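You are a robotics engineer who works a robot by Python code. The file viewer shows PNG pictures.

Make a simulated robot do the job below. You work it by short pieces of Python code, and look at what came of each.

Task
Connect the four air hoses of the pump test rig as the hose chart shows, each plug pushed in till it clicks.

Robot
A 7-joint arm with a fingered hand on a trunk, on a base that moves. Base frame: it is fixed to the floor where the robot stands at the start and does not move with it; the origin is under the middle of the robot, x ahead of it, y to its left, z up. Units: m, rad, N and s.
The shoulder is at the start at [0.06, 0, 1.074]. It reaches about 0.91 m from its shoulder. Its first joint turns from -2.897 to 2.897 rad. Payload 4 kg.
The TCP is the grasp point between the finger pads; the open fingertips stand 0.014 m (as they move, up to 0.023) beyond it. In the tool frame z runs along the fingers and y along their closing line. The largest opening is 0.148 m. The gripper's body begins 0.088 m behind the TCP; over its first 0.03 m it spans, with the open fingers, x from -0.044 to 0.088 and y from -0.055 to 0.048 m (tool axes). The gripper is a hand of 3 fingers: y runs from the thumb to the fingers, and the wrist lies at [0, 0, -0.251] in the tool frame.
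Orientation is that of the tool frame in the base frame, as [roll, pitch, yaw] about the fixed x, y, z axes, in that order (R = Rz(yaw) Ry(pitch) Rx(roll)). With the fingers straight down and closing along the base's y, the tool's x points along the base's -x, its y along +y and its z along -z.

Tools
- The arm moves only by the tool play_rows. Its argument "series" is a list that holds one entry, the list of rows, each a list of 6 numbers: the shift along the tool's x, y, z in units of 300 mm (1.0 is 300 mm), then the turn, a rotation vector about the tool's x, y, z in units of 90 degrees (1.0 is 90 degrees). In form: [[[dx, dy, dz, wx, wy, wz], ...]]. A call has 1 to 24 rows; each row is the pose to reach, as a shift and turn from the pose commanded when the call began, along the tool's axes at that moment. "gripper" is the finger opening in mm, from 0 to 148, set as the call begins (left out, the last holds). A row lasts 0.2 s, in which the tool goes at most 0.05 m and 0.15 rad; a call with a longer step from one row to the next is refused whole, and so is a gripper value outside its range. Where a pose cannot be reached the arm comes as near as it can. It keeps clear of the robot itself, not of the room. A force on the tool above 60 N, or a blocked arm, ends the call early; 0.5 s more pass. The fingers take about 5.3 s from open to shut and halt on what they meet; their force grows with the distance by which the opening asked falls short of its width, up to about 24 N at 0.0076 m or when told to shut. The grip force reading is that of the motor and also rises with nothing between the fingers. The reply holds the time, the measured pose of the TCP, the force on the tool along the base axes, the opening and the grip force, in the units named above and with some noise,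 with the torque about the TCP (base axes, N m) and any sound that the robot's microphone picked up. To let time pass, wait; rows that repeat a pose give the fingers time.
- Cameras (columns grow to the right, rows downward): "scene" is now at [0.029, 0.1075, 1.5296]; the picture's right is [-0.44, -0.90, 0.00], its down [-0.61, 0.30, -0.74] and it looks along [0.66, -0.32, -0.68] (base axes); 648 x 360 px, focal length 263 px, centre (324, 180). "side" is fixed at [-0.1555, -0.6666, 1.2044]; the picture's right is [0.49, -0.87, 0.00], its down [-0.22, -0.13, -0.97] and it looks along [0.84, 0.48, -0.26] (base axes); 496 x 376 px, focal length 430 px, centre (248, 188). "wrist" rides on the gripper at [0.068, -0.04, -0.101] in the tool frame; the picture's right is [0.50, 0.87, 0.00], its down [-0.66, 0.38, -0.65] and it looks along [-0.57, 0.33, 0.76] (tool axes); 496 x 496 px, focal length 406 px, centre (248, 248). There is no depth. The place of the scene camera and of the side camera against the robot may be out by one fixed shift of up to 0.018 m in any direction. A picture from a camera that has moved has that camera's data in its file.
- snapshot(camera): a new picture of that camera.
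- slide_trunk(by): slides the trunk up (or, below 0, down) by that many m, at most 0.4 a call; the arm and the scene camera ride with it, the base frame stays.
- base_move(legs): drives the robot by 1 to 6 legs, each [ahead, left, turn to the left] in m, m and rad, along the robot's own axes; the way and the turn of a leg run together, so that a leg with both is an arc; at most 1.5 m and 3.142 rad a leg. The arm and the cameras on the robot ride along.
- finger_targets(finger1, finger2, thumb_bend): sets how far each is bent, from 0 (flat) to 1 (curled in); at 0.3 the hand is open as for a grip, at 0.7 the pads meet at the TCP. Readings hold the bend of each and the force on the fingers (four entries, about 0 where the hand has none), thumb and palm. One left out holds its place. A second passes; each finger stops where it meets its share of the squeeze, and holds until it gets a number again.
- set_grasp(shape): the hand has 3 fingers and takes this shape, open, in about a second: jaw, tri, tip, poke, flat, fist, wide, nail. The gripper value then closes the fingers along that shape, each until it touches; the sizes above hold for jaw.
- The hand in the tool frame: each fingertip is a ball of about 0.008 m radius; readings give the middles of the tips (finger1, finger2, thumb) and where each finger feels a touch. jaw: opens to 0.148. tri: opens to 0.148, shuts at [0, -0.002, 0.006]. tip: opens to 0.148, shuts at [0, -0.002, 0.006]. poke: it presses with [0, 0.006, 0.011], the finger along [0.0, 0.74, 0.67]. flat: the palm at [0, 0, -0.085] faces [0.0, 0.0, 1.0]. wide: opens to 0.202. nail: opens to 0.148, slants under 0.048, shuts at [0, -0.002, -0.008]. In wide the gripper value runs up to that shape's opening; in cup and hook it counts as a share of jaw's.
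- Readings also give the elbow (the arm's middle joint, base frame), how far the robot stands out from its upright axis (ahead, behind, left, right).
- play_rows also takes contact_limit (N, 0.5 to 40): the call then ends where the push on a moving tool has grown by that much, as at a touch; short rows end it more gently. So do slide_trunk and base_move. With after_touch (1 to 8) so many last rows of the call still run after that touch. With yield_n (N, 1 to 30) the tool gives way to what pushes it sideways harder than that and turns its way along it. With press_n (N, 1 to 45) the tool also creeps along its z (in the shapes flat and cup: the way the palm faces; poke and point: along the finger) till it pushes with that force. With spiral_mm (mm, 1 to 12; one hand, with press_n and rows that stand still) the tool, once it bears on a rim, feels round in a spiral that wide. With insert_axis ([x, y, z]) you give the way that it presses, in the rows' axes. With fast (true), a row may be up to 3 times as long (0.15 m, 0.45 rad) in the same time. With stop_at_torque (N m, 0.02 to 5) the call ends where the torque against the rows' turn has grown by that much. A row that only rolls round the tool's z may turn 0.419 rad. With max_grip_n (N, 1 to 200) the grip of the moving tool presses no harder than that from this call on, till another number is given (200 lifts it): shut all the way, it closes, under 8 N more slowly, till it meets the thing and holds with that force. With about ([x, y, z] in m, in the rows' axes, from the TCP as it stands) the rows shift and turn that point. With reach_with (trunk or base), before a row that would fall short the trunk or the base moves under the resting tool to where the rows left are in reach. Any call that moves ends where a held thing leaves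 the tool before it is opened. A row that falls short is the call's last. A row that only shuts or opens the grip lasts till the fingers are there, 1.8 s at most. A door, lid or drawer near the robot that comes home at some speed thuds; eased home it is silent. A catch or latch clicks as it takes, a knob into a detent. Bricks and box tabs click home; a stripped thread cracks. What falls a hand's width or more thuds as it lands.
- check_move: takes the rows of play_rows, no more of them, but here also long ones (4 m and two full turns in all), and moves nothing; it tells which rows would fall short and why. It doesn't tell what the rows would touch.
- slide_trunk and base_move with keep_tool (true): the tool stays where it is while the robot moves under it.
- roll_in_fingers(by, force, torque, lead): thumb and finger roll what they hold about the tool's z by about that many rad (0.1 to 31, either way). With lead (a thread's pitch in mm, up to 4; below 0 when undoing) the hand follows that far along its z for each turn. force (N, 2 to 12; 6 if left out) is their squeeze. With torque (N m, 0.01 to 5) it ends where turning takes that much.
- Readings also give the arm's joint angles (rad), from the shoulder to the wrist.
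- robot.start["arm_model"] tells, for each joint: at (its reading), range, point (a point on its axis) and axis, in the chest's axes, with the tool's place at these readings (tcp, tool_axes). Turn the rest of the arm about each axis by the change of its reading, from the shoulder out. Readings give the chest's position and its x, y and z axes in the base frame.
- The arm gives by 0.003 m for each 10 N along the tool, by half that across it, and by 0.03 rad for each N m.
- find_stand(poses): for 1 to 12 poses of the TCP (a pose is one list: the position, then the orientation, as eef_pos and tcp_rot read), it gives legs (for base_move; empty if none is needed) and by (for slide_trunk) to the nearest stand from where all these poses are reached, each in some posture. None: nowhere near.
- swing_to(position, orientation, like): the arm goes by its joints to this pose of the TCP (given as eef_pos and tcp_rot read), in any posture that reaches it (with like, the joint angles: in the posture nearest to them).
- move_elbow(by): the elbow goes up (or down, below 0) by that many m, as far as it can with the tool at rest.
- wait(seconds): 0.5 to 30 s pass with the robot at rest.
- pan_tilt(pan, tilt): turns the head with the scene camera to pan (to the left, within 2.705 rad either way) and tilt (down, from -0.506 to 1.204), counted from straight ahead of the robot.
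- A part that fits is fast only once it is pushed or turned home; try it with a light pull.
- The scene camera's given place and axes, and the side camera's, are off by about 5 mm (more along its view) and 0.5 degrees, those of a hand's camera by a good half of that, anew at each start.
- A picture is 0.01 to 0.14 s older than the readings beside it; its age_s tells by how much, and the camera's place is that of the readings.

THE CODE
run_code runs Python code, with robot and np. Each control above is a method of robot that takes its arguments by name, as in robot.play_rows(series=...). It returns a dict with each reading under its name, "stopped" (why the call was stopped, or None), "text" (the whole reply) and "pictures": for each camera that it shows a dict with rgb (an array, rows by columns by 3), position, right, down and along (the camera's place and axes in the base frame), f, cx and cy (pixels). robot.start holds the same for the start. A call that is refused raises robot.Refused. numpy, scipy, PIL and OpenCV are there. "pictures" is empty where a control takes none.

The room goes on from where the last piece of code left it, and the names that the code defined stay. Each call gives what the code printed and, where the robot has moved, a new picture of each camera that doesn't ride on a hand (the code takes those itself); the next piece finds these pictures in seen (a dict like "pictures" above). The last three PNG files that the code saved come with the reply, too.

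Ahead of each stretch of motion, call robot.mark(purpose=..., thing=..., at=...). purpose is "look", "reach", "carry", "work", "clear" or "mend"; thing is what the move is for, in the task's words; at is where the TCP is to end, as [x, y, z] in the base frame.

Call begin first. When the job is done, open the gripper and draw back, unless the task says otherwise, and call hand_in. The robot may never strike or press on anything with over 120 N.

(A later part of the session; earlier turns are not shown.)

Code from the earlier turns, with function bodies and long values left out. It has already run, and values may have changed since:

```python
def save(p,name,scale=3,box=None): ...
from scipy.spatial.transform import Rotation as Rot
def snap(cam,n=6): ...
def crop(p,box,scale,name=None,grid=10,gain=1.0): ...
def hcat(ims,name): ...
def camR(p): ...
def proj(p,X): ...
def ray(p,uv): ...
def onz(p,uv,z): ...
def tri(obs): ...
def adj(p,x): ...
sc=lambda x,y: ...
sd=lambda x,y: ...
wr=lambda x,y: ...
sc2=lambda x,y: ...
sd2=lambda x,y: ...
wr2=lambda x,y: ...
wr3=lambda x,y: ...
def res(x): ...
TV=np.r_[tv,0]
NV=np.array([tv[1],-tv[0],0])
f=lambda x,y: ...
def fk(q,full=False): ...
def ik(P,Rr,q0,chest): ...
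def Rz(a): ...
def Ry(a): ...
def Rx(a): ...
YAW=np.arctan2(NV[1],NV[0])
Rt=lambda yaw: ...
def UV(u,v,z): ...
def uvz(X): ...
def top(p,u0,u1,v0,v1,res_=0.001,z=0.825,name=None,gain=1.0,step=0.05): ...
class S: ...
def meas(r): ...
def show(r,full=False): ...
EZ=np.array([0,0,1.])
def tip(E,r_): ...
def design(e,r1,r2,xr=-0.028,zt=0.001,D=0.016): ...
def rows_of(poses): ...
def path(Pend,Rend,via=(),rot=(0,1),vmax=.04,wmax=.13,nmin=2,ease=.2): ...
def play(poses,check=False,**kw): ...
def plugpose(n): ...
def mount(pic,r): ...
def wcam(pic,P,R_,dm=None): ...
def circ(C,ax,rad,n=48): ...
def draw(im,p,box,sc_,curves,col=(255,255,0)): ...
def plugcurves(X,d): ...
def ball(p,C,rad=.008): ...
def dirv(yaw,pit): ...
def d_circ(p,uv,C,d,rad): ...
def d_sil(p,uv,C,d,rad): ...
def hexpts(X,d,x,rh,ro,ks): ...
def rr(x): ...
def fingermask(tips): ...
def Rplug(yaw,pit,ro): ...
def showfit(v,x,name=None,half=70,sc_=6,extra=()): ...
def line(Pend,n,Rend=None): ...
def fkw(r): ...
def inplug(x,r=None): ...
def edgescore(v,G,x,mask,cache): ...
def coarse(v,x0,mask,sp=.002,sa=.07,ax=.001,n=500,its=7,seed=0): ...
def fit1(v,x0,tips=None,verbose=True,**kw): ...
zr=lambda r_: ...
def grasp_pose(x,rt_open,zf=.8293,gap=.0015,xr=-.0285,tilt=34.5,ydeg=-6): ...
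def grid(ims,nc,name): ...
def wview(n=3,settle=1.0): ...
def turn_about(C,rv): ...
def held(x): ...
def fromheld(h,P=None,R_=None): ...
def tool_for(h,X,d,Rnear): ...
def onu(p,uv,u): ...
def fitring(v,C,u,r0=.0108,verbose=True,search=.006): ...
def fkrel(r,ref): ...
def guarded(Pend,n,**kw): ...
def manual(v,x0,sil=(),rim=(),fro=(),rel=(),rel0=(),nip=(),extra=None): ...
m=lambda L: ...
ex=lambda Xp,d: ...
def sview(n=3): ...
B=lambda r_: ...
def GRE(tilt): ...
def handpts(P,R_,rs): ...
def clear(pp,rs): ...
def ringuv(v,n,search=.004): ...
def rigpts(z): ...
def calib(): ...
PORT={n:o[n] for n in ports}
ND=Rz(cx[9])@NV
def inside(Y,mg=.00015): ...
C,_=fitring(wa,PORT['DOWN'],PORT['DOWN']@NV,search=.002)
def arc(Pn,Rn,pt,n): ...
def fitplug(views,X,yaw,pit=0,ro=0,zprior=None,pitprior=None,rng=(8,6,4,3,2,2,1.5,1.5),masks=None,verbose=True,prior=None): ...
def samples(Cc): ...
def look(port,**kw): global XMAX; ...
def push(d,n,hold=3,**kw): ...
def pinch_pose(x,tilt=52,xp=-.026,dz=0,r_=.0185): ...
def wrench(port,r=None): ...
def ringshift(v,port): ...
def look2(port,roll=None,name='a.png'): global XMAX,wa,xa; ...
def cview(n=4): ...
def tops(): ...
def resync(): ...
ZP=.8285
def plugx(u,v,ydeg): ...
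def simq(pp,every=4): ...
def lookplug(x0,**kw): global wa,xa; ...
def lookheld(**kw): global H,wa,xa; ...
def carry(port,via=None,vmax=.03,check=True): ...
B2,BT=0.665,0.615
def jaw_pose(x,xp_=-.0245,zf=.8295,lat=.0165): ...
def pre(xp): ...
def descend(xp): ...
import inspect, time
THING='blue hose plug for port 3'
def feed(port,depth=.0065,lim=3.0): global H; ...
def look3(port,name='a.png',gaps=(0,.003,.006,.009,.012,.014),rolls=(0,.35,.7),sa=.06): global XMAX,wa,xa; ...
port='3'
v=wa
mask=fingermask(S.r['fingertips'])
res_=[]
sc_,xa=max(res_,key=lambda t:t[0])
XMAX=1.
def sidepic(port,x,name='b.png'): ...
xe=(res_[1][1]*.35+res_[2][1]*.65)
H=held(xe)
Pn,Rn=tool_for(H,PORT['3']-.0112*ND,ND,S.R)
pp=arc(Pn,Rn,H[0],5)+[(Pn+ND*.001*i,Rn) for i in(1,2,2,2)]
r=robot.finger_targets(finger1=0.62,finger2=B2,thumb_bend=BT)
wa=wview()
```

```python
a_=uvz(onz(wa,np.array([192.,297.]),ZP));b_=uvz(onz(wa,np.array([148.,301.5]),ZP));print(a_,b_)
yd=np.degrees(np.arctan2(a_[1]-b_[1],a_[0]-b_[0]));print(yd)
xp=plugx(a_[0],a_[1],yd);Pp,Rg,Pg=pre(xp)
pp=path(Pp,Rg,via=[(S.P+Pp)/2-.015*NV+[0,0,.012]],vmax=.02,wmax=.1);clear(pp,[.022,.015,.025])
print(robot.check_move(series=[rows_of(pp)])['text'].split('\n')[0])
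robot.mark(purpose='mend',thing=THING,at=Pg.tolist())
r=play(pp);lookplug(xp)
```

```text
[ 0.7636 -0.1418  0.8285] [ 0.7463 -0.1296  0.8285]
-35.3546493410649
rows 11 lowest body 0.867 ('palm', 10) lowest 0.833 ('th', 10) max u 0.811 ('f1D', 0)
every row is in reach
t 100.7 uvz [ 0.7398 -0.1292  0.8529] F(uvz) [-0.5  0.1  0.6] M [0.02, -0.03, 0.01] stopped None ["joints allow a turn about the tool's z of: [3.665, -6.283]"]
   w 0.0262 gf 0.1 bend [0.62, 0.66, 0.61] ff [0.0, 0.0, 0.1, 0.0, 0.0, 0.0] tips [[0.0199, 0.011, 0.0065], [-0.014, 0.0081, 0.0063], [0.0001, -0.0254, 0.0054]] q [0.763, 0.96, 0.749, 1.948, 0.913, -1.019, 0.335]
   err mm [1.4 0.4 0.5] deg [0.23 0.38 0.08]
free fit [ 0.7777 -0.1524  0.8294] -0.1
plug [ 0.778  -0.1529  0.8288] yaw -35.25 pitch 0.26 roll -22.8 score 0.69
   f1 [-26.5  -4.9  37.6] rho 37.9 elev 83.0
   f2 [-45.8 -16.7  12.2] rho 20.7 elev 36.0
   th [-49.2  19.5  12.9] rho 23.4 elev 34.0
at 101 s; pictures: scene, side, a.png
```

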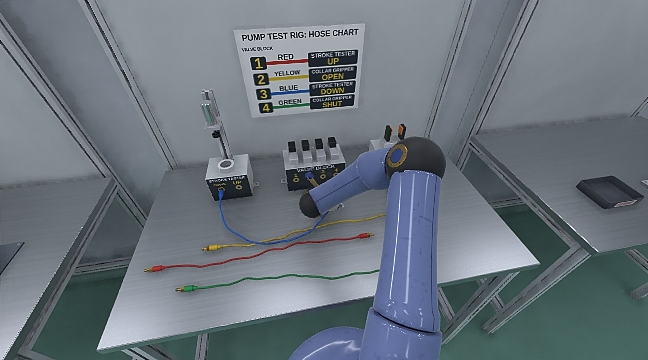

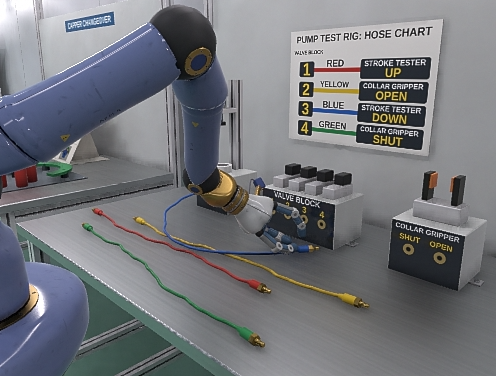

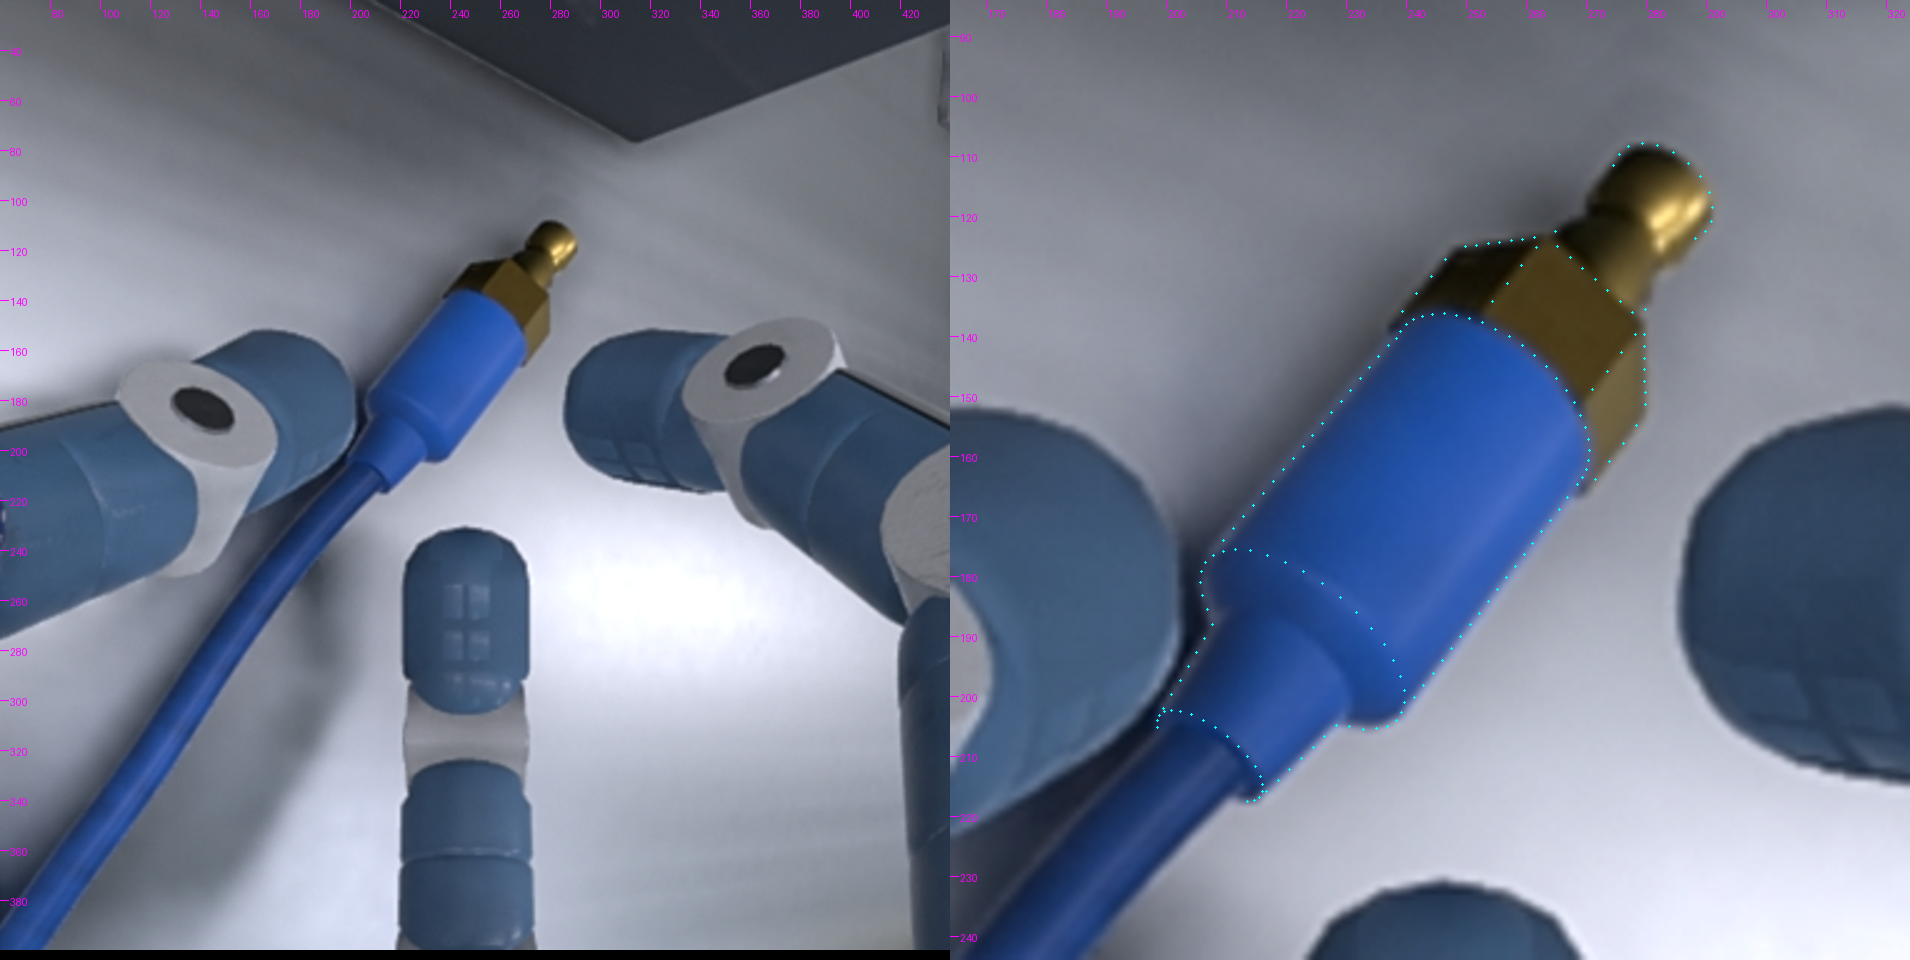

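```python
def grab(purpose='reach',tb=.70):
    global H,xg
    xg=xa.copy();Pg,Rg=jaw_pose(xg,zf=ZP)
    robot.mark(purpose=purpose,thing=THING,at=Pg.tolist())
    r=descend(xg);print('   touch at dz mm',round((S.P[2]-Pg[2])*1000,1))
    if r['stopped']: r=play(line(S.P-[0,0,.0015],1))
    r=robot.finger_targets(thumb_bend=tb);show(r)
    x=xg.copy();x[:3]+=Rz(xg[3])@[.003,-.006,0];x[3]-=.15;H=held(x)
    lookheld(sp=.004,sa=.15)
grab('mend')
```

```text
t 103.5 uvz [ 0.7561 -0.1418  0.8397] F(uvz) [0.3 0.5 1. ] M [-0.02, 0.0, 0.02] stopped stopped in row 11: the force on the tool changed by as much as was asked; the commanded pose now lies on the row's line, as far along as the tool got ['touch: [-, -, [-0.005, -0.0261, 0.0147]]', "joints allow a turn about the tool's z of: [3.665, -6.283]", "stopped in row 11: the force on the tool changed by as much as was asked; the commanded pose now lies on the row's line, as far along as the tool got"]
   w 0.0255 gf 0.3 bend [0.62, 0.66, 0.61] ff [0.1, 0.1, 0.0, 0.0, 1.3, 0.0] tips [[0.0199, 0.011, 0.0065], [-0.014, 0.0081, 0.0063], [0.0005, -0.0243, 0.0056]] q [0.759, 1.002, 0.721, 1.878, 0.89, -0.983, 0.314]
   err mm [0.8 0.6 2.3] deg [ 0.2   0.2  -0.01]
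fk [ 0.7555 -0.141   0.8409] Pg [ 0.7553 -0.1424  0.8394]
   touch at dz mm 1.5
t 104.2 uvz [ 0.7563 -0.1417  0.84  ] F(uvz) [0.6 0.6 3.3] M [0.06, -0.08, -0.01] stopped None ['touch: [-, -, [-0.0046, -0.0271, 0.0149]]', "joints allow a turn about the tool's z of: [3.665, -6.283]"]
   w 0.0265 gf 1.3 bend [0.62, 0.66, 0.61] ff [0.0, 0.0, 0.0, 0.0, 3.1, 0.0] tips [[0.0199, 0.011, 0.0065], [-0.014, 0.0081, 0.0063], [-0.0001, -0.0252, 0.0062]] q [0.763, 1.004, 0.719, 1.88, 0.885, -0.981, 0.318]
   err mm [1.1 0.8 0.6] deg [ 0.32  0.15 -0.  ]
t 105.5 uvz [ 0.7559 -0.1418  0.8396] F(uvz) [0.3 0.5 3.1] M [0.02, 0.03, 0.03] stopped None ['mean force: [0.4, 0.47, 2.82]', 'touch: [-, [-0.0172, 0.0052, 0.0085], [-0.0044, -0.0157, 0.0116]]']
   w 0.0199 gf 3.1 bend [0.62, 0.66, 0.68] ff [0.1, 3.9, 0.0, 0.0, 2.7, 0.0] tips [[0.0199, 0.011, 0.0065], [-0.0129, 0.0071, 0.0059], [0.0005, -0.0169, 0.0078]] q [0.761, 1.004, 0.719, 1.88, 0.887, -0.983, 0.314]
   err mm [0.7 0.7 0.2] deg [ 0.12  0.2  -0.04]
plug [ 0.7755 -0.1573  0.8289] yaw -42.14 pitch -0.31 roll -22.4 score 0.67
   f1 [-6.  -1.2 24.3] rho 24.4 elev 87.0
   f2 [-23.6 -14.   -0.5] rho 14.0 elev -2.0
   th [-25.7  13.5   0.8] rho 13.5 elev 3.0
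at 105 s; pictures: scene, side, a.png
```

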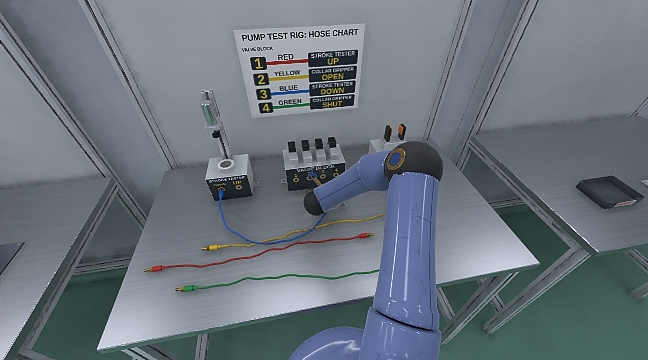

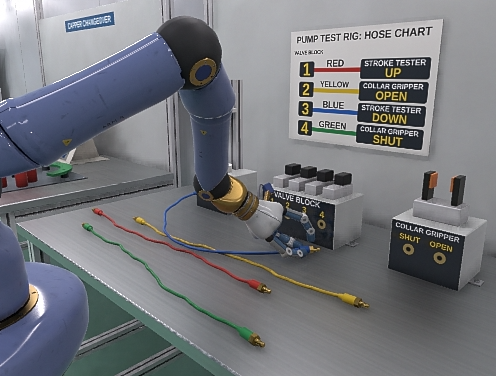

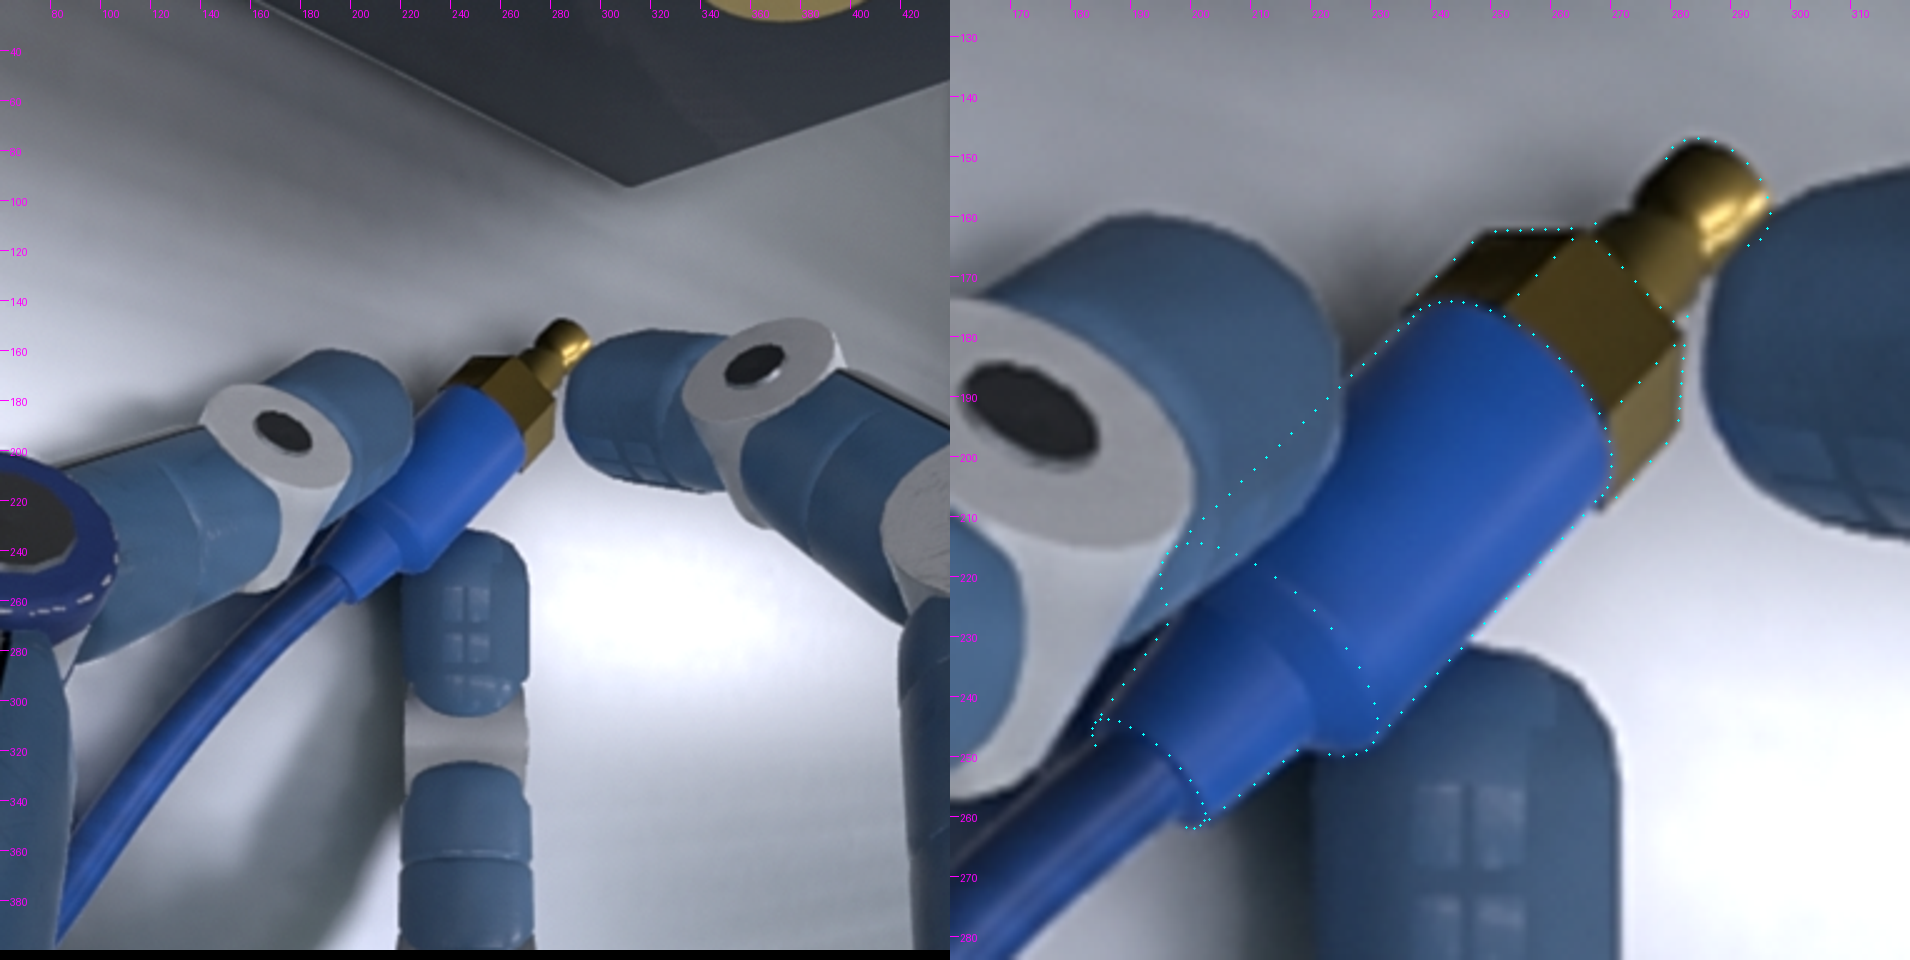

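```python
def carry(port,via=None,vmax=.03,off=.026,rot=(.1,.9),wmax=.12,dry=False):
    x=fromheld(H);Pn,Rn=tool_for(H,PORT[port]-off*ND,ND,Rz(YAW-x[3])@S.R)
    via=[S.P+[0,0,.03],Pn-.045*ND+[0,0,.004]] if via is None else via(Pn)
    pp=path(Pn,Rn,via=via,vmax=vmax,wmax=wmax,rot=rot);clear(pp,[.022,.015,.015])
    t=robot.check_move(series=[rows_of(pp)])['text'];print(t.split('\n')[0])
    if dry: return pp
    assert t.startswith('every row')
    robot.mark(purpose='carry',thing=THING,at=Pn.tolist())
    return play(pp)
r=carry('3',via=lambda Pn:[S.P+[0,0,.025],Pn-.012*ND-.01*TV],vmax=.015)
look('3',sp=.003,sa=.1)
```

```text
rows 10 lowest body 0.857 ('palm', 0) lowest 0.824 ('f2', 0) max u 0.792 ('f1', 9)
every row is in reach
t 107.9 uvz [ 0.7667 -0.103   0.8849] F(uvz) [-0.7  0.5  0.2] M [0.0, -0.01, 0.01] stopped None ['touch: [-, [-0.0092, 0.0062, 0.0065], [-0.0021, -0.0091, 0.0078]]', "joints allow a turn about the tool's z of: [4.363, -6.109]"]
   w 0.0172 gf 3.2 bend [0.62, 0.67, 0.7] ff [0.0, 3.3, 0.0, 0.1, 3.2, 0.0] tips [[0.0199, 0.011, 0.0065], [-0.0108, 0.0103, 0.0036], [-0.0008, -0.0124, 0.0108]] q [1.075, 0.918, 0.826, 1.936, 0.264, -0.335, 0.192]
   err mm [ 0.9 -0.7 -1.2] deg [0.27 0.29 0.2 ]
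plug [ 0.7938 -0.1054  0.8799] yaw -6.22 pitch 7.85 roll -35.5 score 0.59
   f1 [-6.6  3.5 21.2] rho 21.5 elev 81.0
   f2 [-24.6 -13.2   2.6] rho 13.4 elev 11.0
   th [-27.   12.3  -1.1] rho 12.3 elev -5.0
ring [ 0.8168 -0.1002  0.8761] r 0.01121 n 62 mad 0.005
   tip-port mm [-7.3 -7.5  6.4] ring-port [-0.  -0.6  0.3]
at 108 s; pictures: scene, side, a.png, b.png
```

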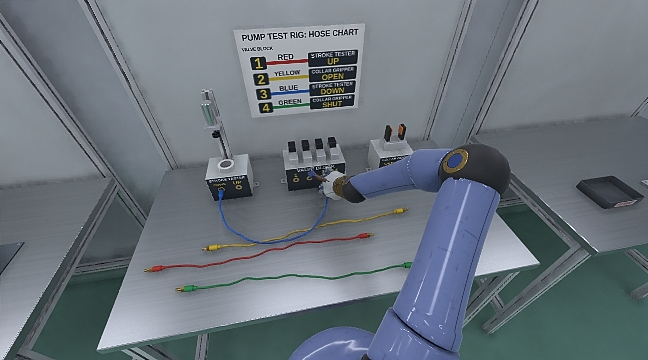

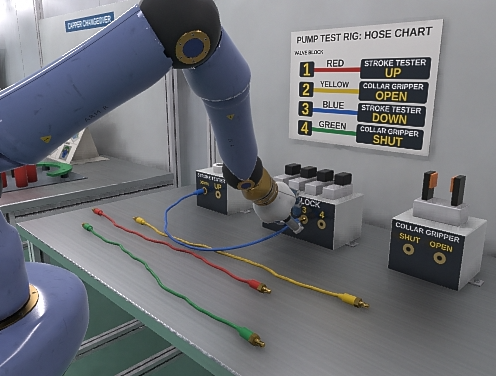

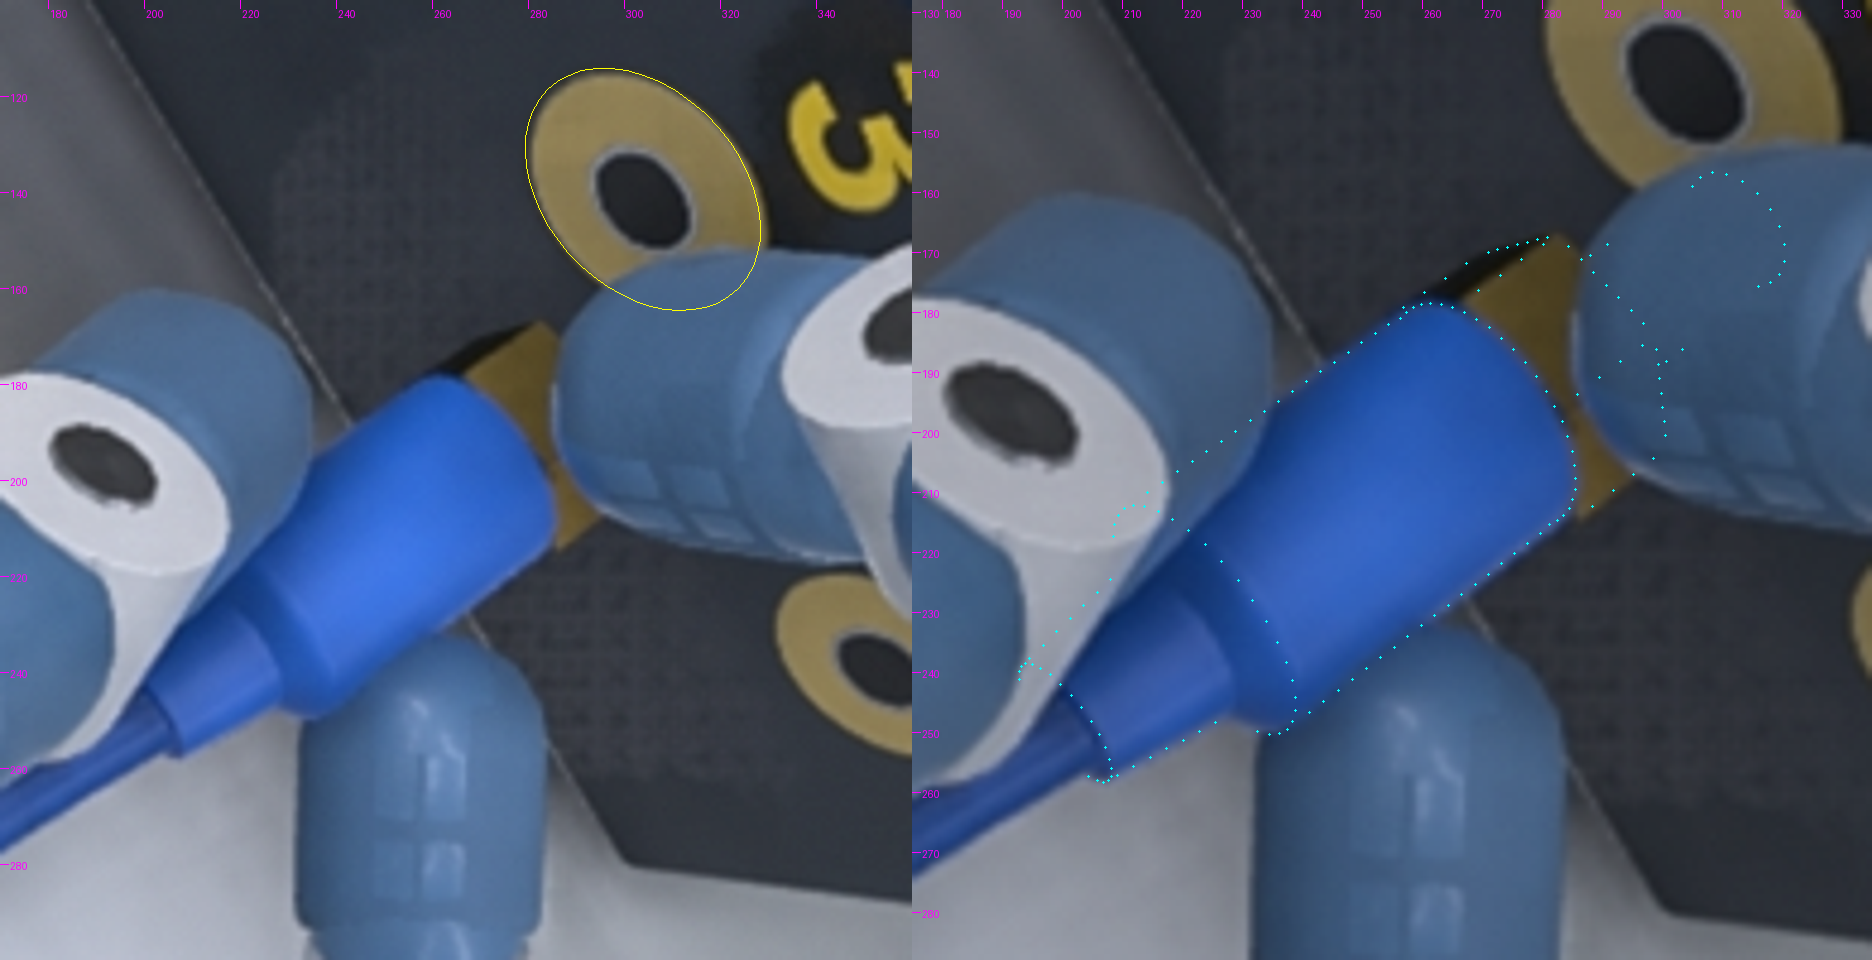

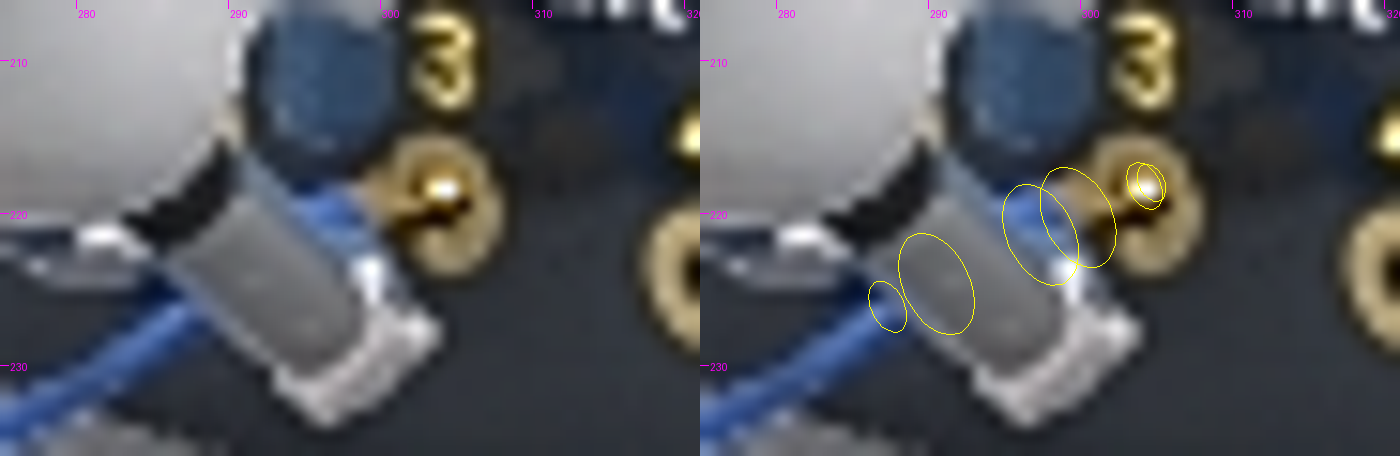

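```python
def square(port,off=.0195,dp=0,dy=0):
    global H
    x=xa.copy()
    if dp or dy:
        c=x[:3]-.022*dirv(*x[3:5]);x[3]+=np.radians(dy);x[4]+=np.radians(dp);x[:3]=c+.022*dirv(*x[3:5])
    H=held(x);Pn,Rn=tool_for(H,C-off*ND,ND,S.R)
    n=max(3,int(np.ceil(Rot.from_matrix(Rn@S.R.T).magnitude()/.05)))
    robot.mark(purpose='carry',thing=THING,at=Pn.tolist())
    r=play(arc(Pn,Rn,H[0],n));look(port)
square('3',dp=-1.5,dy=-1)
```

```text
t 109.0 uvz [ 0.7692 -0.1001  0.8868] F(uvz) [-0.6  0.4  0.3] M [-0.02, 0.02, -0.03] stopped None ['touch: [-, [-0.0081, 0.0059, 0.0074], [-0.0032, -0.009, 0.009]]', "joints allow a turn about the tool's z of: [4.712, -5.061]"]
   w 0.0172 gf 3.3 bend [0.62, 0.67, 0.7] ff [0.0, 3.2, 0.0, 0.0, 3.4, 0.0] tips [[0.0199, 0.011, 0.0065], [-0.0108, 0.0103, 0.0036], [-0.0008, -0.0124, 0.0108]] q [1.016, 0.873, 0.738, 1.813, 0.288, -0.045, 0.159]
   err mm [-0.8  0.2  0.9] deg [0.24 0.07 0.13]
plug [ 0.7974 -0.1     0.8772] yaw 0.96 pitch 2.93 roll -35.7 score 0.55
   f1 [-6.1  3.7 20.8] rho 21.2 elev 80.0
   f2 [-24.6 -13.2   2.7] rho 13.4 elev 12.0
   th [-27.1  12.3  -1. ] rho 12.3 elev -5.0
ring [ 0.8168 -0.101   0.8758] r 0.01121 n 29 mad 0.049
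   tip-port mm [-3.5 -0.1  2.3] ring-port [-0.  -1.4  0. ]
at 109 s; pictures: scene, side, a.png, b.png
```

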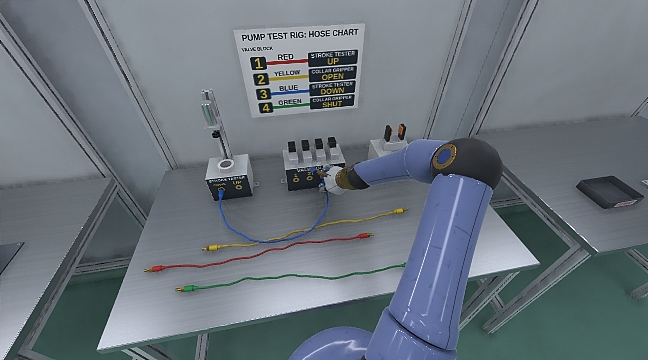

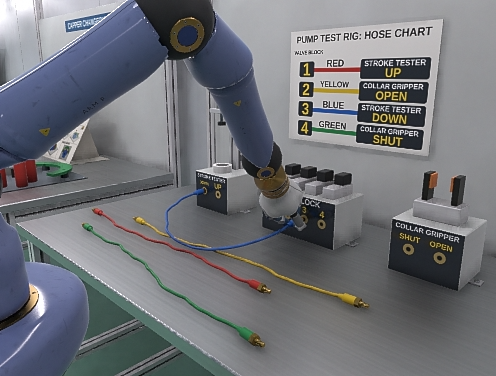

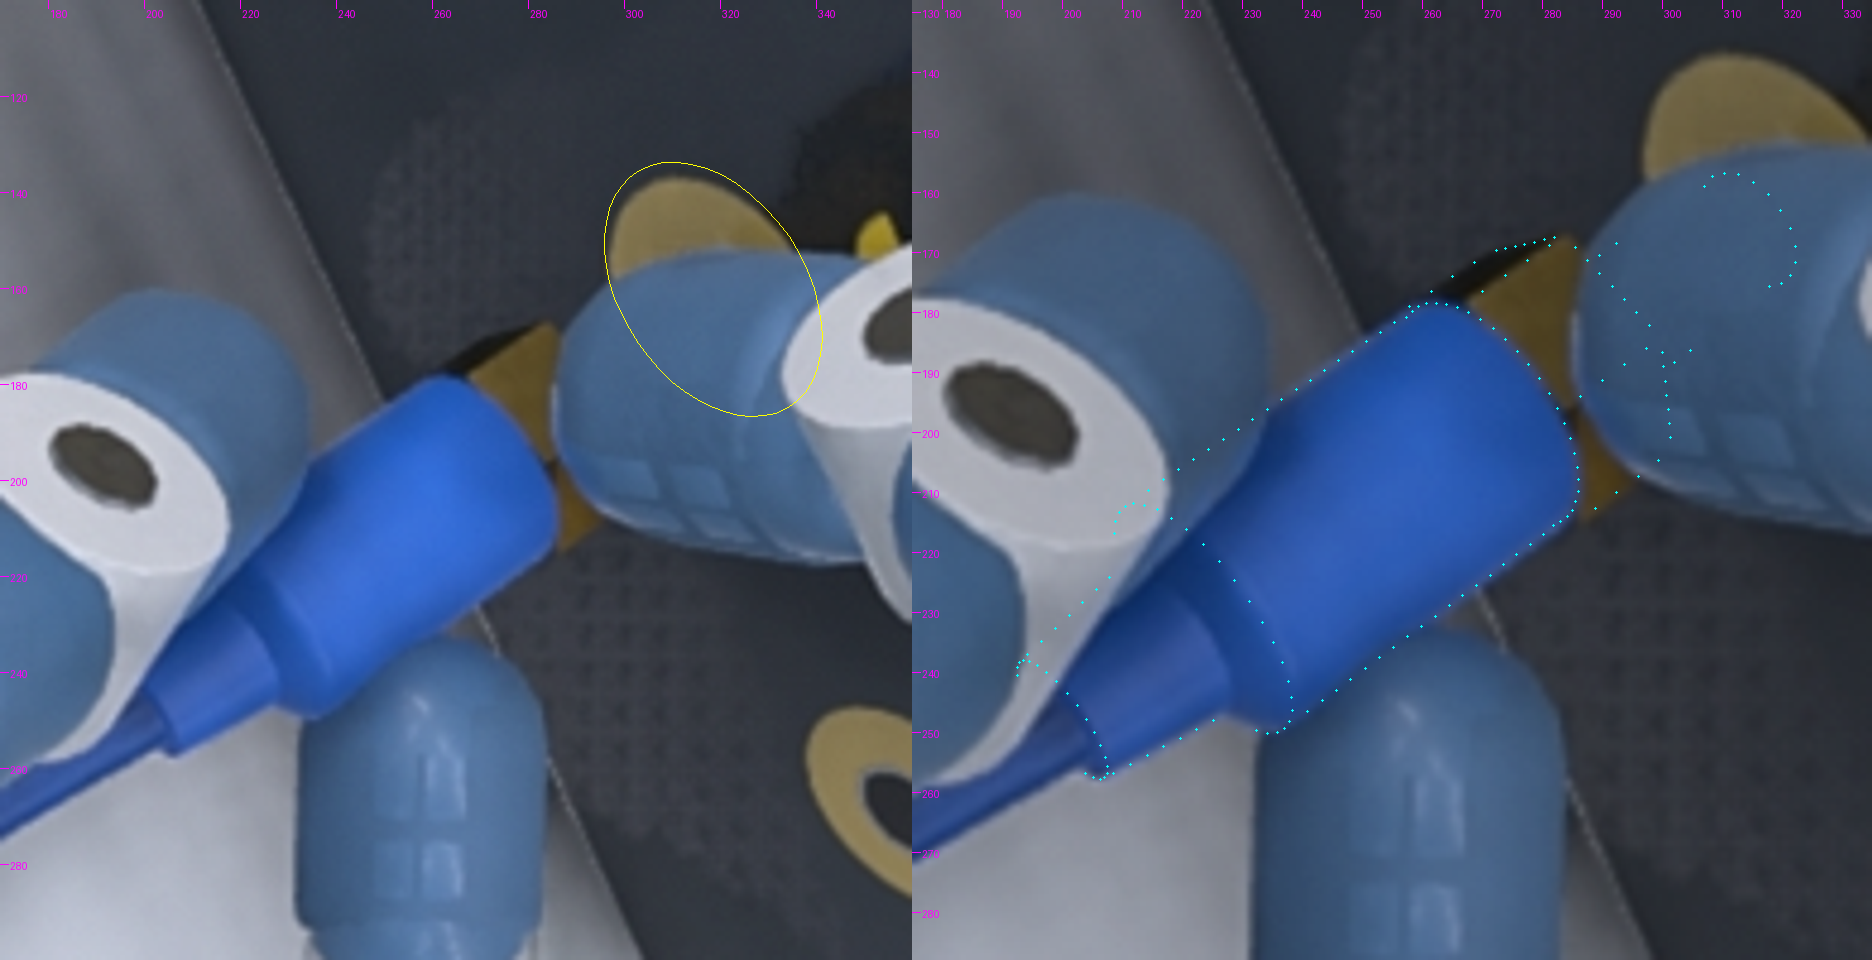

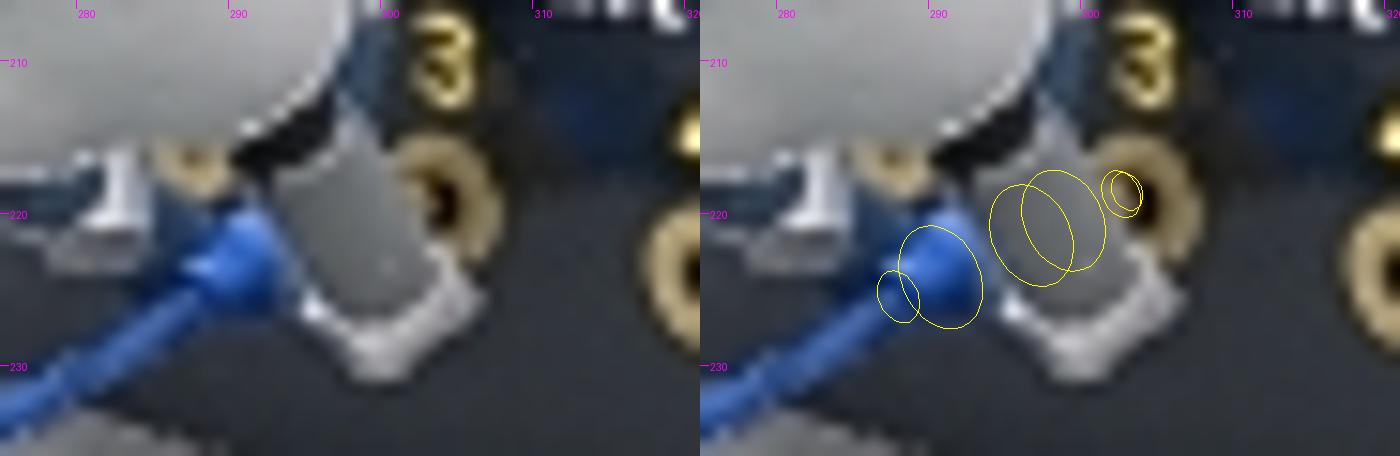

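```python
Pn=S.P+.0017*ND-.0007*TV-[0,0,.0012]
pp=[(Pn+ND*.001*i,S.R) for i in range(12)]
simq(pp,3)
print(np.degrees(np.arcsin(-S.R[2,2])),uvz(S.R[:,2]))
xs=np.r_[PORT['3']-.0105*ND,YAW,0,0];Pq,Rq=pinch_pose(xs,60,xp=-.0425,r_=.0115)
print(uvz(Pq-PORT['3']),uvz(Rq[:,2]),np.degrees(Rot.from_matrix(Rq@S.R.T).magnitude()))
simq(line(Pq,8,Rq),2)
```

```text
[ 1.01  0.88  0.73  1.8   0.29 -0.04  0.16] elbow [ 0.37 -0.24  1.27] 0.0
   [ 1.    0.88  0.72  1.79  0.29 -0.04  0.16] elbow [ 0.37 -0.24  1.27] 0.0
   [ 0.99  0.88  0.71  1.77  0.29 -0.03  0.16] elbow [ 0.37 -0.24  1.27] 0.0
   [ 0.98  0.89  0.71  1.76  0.29 -0.02  0.16] elbow [ 0.37 -0.23  1.26] 0.0
43.578231548462604 [ 0.6788  0.2531 -0.6893]
[-0.0553 -0.      0.008 ] [ 0.866 -0.    -0.5  ] 21.346333848821285
   [ 1.03  0.88  0.77  1.89  0.28 -0.22  0.17] elbow [ 0.36 -0.24  1.27] 0.0
   [ 1.04  0.9   0.8   1.96  0.26 -0.39  0.19] elbow [ 0.36 -0.25  1.26] 0.0
   [ 1.02  0.92  0.8   2.01  0.25 -0.56  0.21] elbow [ 0.37 -0.25  1.26] 0.0
   [ 1.    0.95  0.8   2.05  0.24 -0.73  0.23] elbow [ 0.38 -0.24  1.25] 0.0
at 109 s; pictures: none, as the robot has not moved
```

```python
H=held(xa)
pp=line(Pn,2)+[(Pn+ND*.0012*(i+1),S.R) for i in range(7)]
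robot.mark(purpose='work',thing=THING,at=pp[-1][0].tolist())
ref=(S.P.copy(),S.R.copy(),S.r)
r=play(pp+[pp[-1]]*2,contact_limit=3.)
Pm=fkrel(r,ref);print('   fk-cmd mm',(uvz(Pm-S.P)*1000).round(1))
if r['stopped'] and 'row 1' not in r['stopped']: S.P=S.P+ND*((Pm-S.P)@ND)
wrench('3');g=look3('3',gaps=(.010,.013,.016),rolls=(xa[5],));inplug(xa);sidepic('3',xa)
```

```text
t 111.4 uvz [ 0.7803 -0.1005  0.8842] F(uvz) [-2.  -0.3  0.1] M [-0.02, 0.01, -0.03] stopped None ['mean force: [-1.46, 0.44, -0.29]', 'touch: [-, [-0.0126, 0.0008, 0.0094], [-0.0042, -0.0107, 0.0111]]', "joints allow a turn about the tool's z of: [4.712, -5.061]"]
   w 0.0183 gf 4.6 bend [0.62, 0.64, 0.7] ff [0.0, 4.1, 0.0, 0.0, 4.2, 0.0] tips [[0.0199, 0.011, 0.0065], [-0.0172, 0.0056, 0.008], [0.0002, -0.0149, 0.0112]] q [0.988, 0.888, 0.716, 1.768, 0.291, -0.026, 0.161]
   err mm [ 0.2  0.5 -0.5] deg [0.24 0.07 0.13]
   fk-cmd mm [ 0.7 -0.3 -0.4]
   F [-1.5  0.  -0.3] M at mouth [-0.022 -0.019 -0.033]
   cam shift [-0.2  0.4 -0.3]
   gap mm 14.3 yaw -4.0 pitch 5.3 roll -53.0 score 0.42
   f1 [-0.3  1.3 22.2] rho 22.3 elev 87.0
   f2 [-21.6 -15.9  -3.5] rho 16.2 elev -12.0
   th [-23.8  10.7   1.2] rho 10.8 elev 6.0
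at 111 s; pictures: scene, side, a.png, b.png
```

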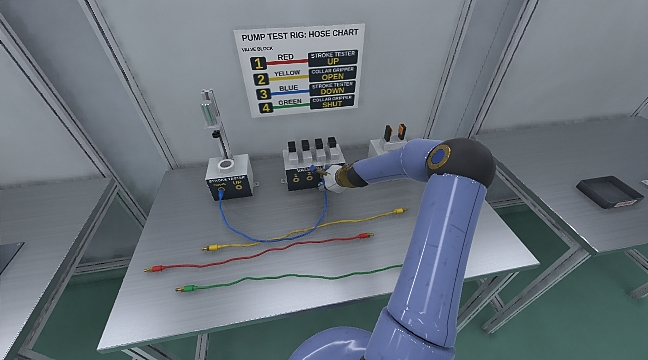

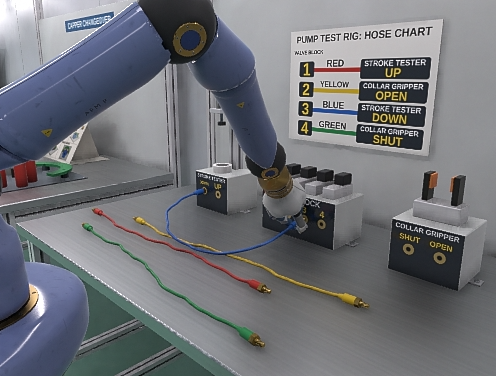

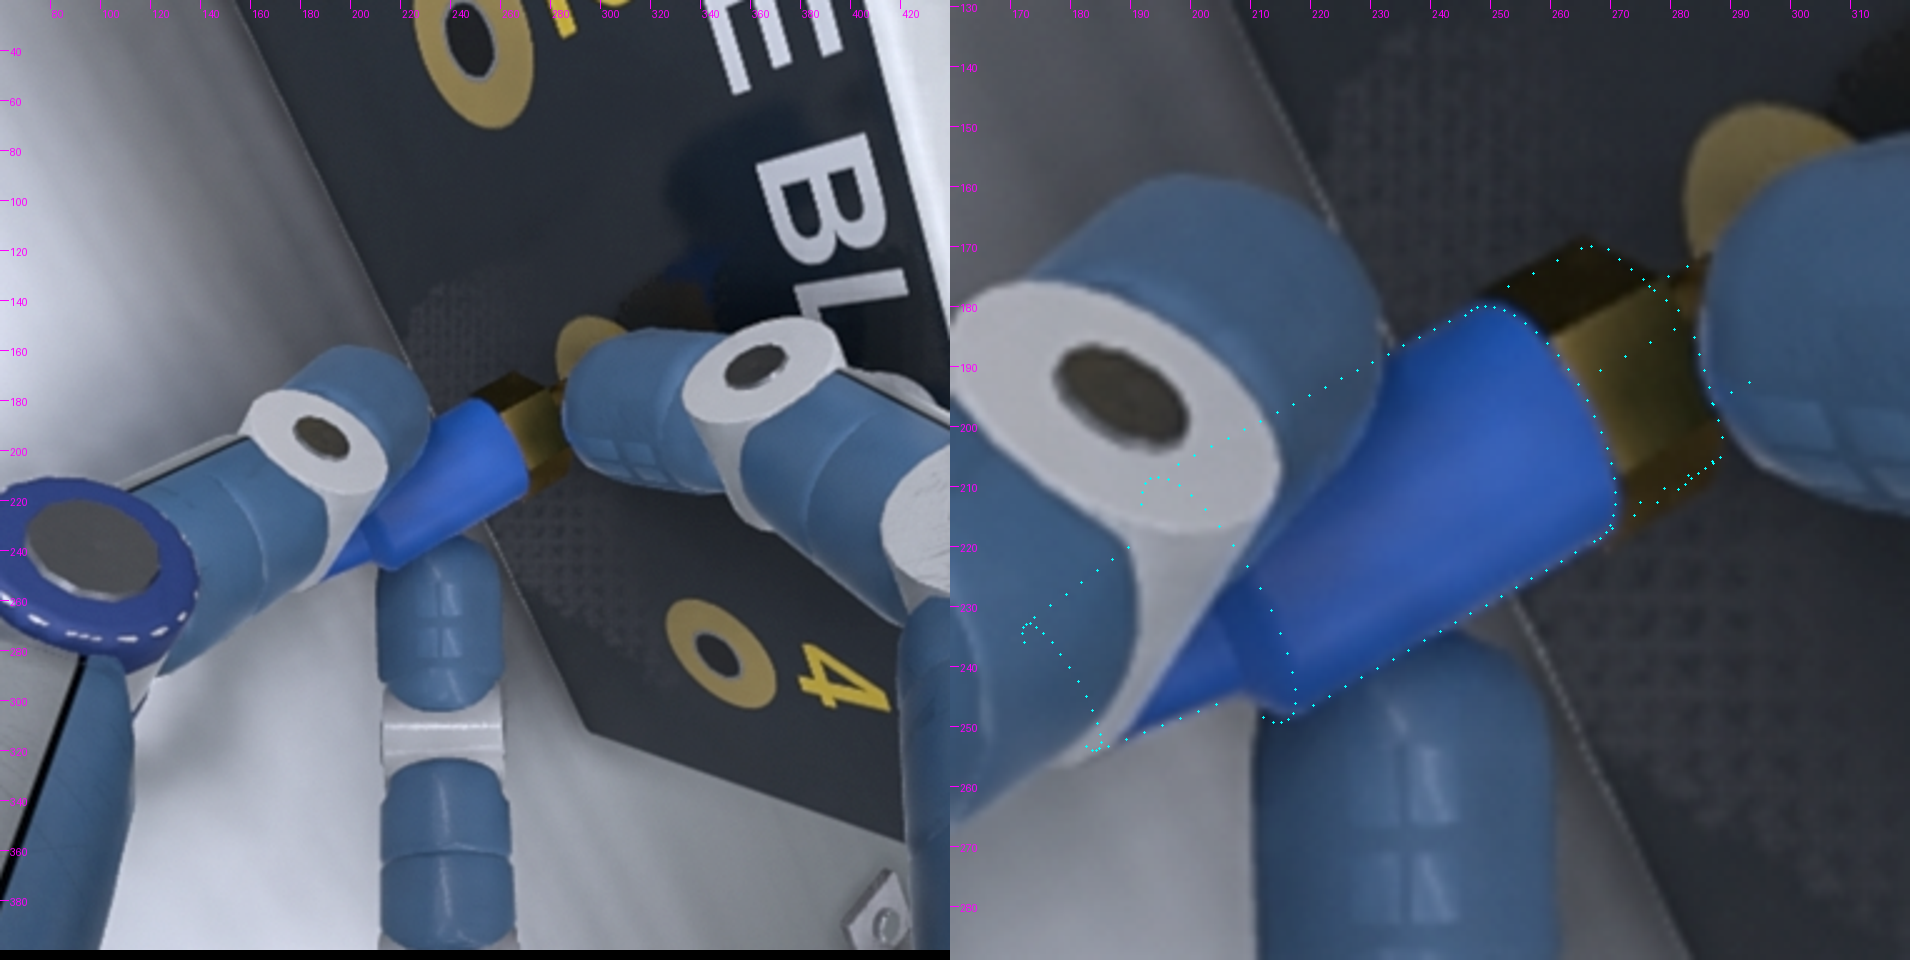

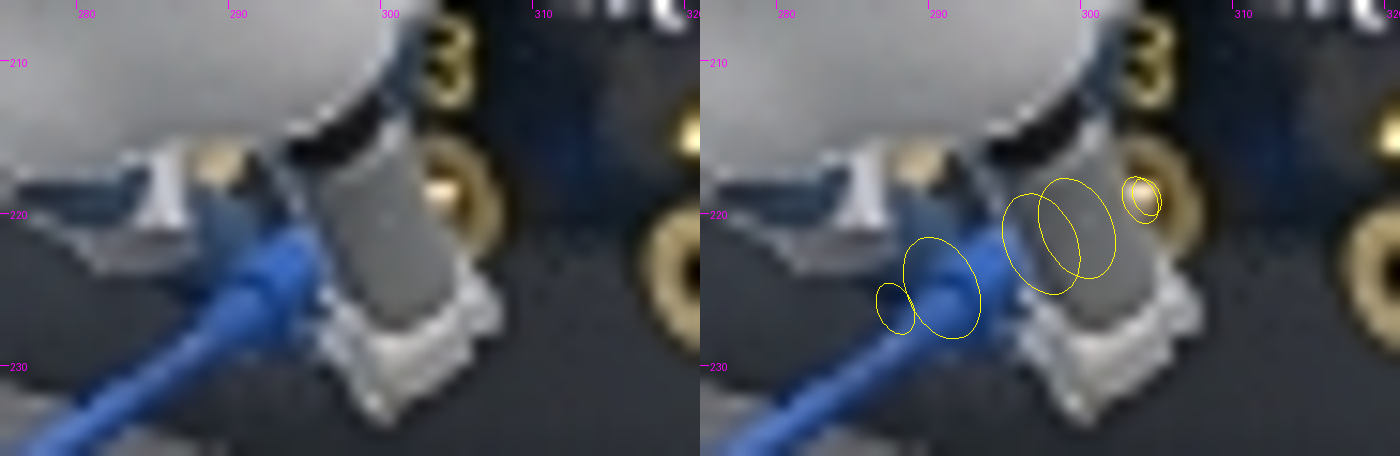

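```python
def nudge(port,du,dv,dz,n=4,rolls=None):
    Pn=S.P+du*ND+dv*TV+dz*EZ
    robot.mark(purpose='work',thing=THING,at=Pn.tolist())
    pp=line(Pn,n);r=play(pp+[pp[-1]]*2);wrench(port)
    return state(port,rolls)
def state(port,rolls=None,gaps=(.007,.010,.013)):
    """plug in the mouth and between thumb and finger2"""
    global wa,xa,XMAX
    time.sleep(.7);pic=snap('wrist',3);P,R_=meas(S.r);R_=Rot.from_matrix([R_,S.R]).mean().as_matrix();P=(P+S.P)/2;v=wcam(pic,P,R_)
    try:
        C,_=fitring(v,PORT[port],PORT[port]@NV,search=.0021,verbose=False);d=ray(v,proj(v,C));e=PORT[port]-C;e-=d*(e@d)
        if np.linalg.norm(e)<.003: v['position']=v['position']+e;P=P+e
        print('   cam shift',(uvz(e)*1000).round(1))
    except Exception as ex_: print('no ring')
    T=P+np.array(S.r['fingertips'])@R_.T;mid=(T[1]+T[2])/2;lat=T[2]-T[1];print('   tip distance',np.linalg.norm(lat).round(4));lat/=np.linalg.norm(lat)
    wa=v;mask=fingermask(S.r['fingertips']);res_=[]
    for gap in gaps:
      for ro in (rolls or (0,.35,.7)):
        XMAX=gap+.0005;d=PORT[port]-mid;x0=np.r_[PORT[port]-gap*d/np.linalg.norm(d),np.arctan2(d[1],d[0]),np.arctan2(d[2],np.hypot(*d[:2])),ro]
        x=coarse(v,x0,mask,sp=.0008,sa=.05,ax=.0012,n=150,its=5)
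        def pr(x):
            d=dirv(*x[3:5]);o=mid-x[:3];o=o-d*(o@d)
            return np.r_[np.repeat(np.cross(PORT[port]+.001*ND-x[:3],d)/.001,12),np.ones(12)*(o@lat+.0003)/.0015]
        x=fitplug([v],x[:3],*x[3:],masks=[mask],rng=(1.5,1.5,1.25,1.25),verbose=False,prior=pr);res_.append((fitplug.score,x))
    sc_,xa=max(res_,key=lambda t:t[0]);gap=(PORT[port]-xa[:3])@ND;XMAX=gap+.0005
    print('   gap mm',round(gap*1000,1),'yaw',np.degrees(xa[3]-YAW).round(1),'pitch',np.degrees(xa[4]).round(1),'roll',np.degrees(xa[5]).round(0),'score',round(sc_,2))
    print('   tips in plug',(((T-xa[:3])@Rplug(xa[3],xa[4],0))*1000).round(1).tolist())
    hcat([crop(v,(60,20,440,400),2.2,grid=20,gain=1.3),showfit(v,xa,half=70)],'a.png');XMAX=1.;sidepic(port,xa)
    return gap
g=nudge('3',.0015,-.0013,.005)
```

```text
t 112.7 uvz [ 0.7809 -0.1018  0.8898] F(uvz) [-2.4  0.9 -0.5] M [0.01, 0.07, -0.01] stopped None ['mean force: [-2.53, 1.71, -0.89]', 'touch: [-, [-0.0134, 0.0014, 0.0094], [-0.0044, -0.01, 0.0112]]', "joints allow a turn about the tool's z of: [4.712, -5.061]"]
   w 0.0182 gf 4.5 bend [0.62, 0.64, 0.7] ff [0.1, 4.0, 0.0, 0.0, 4.5, 0.0] tips [[0.0199, 0.011, 0.0065], [-0.0172, 0.0056, 0.008], [-0.0003, -0.0144, 0.0126]] q [0.986, 0.876, 0.71, 1.763, 0.297, -0.009, 0.164]
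   err mm [-0.7  0.5  0.1] deg [0.25 0.17 0.09]
   F [-2.9  1.  -0.9] M at mouth [-0.021 -0.002 -0.052]
   cam shift [-0.1  0.7 -0.4]
   tip distance 0.0266
   gap mm 11.7 yaw -0.1 pitch 2.5 roll 42.0 score 0.51
   tips in plug [[-2.8, 2.1, 26.1], [-23.9, -13.7, -0.6], [-23.5, 12.7, 2.7]]
at 113 s; pictures: scene, side, a.png, b.png
```

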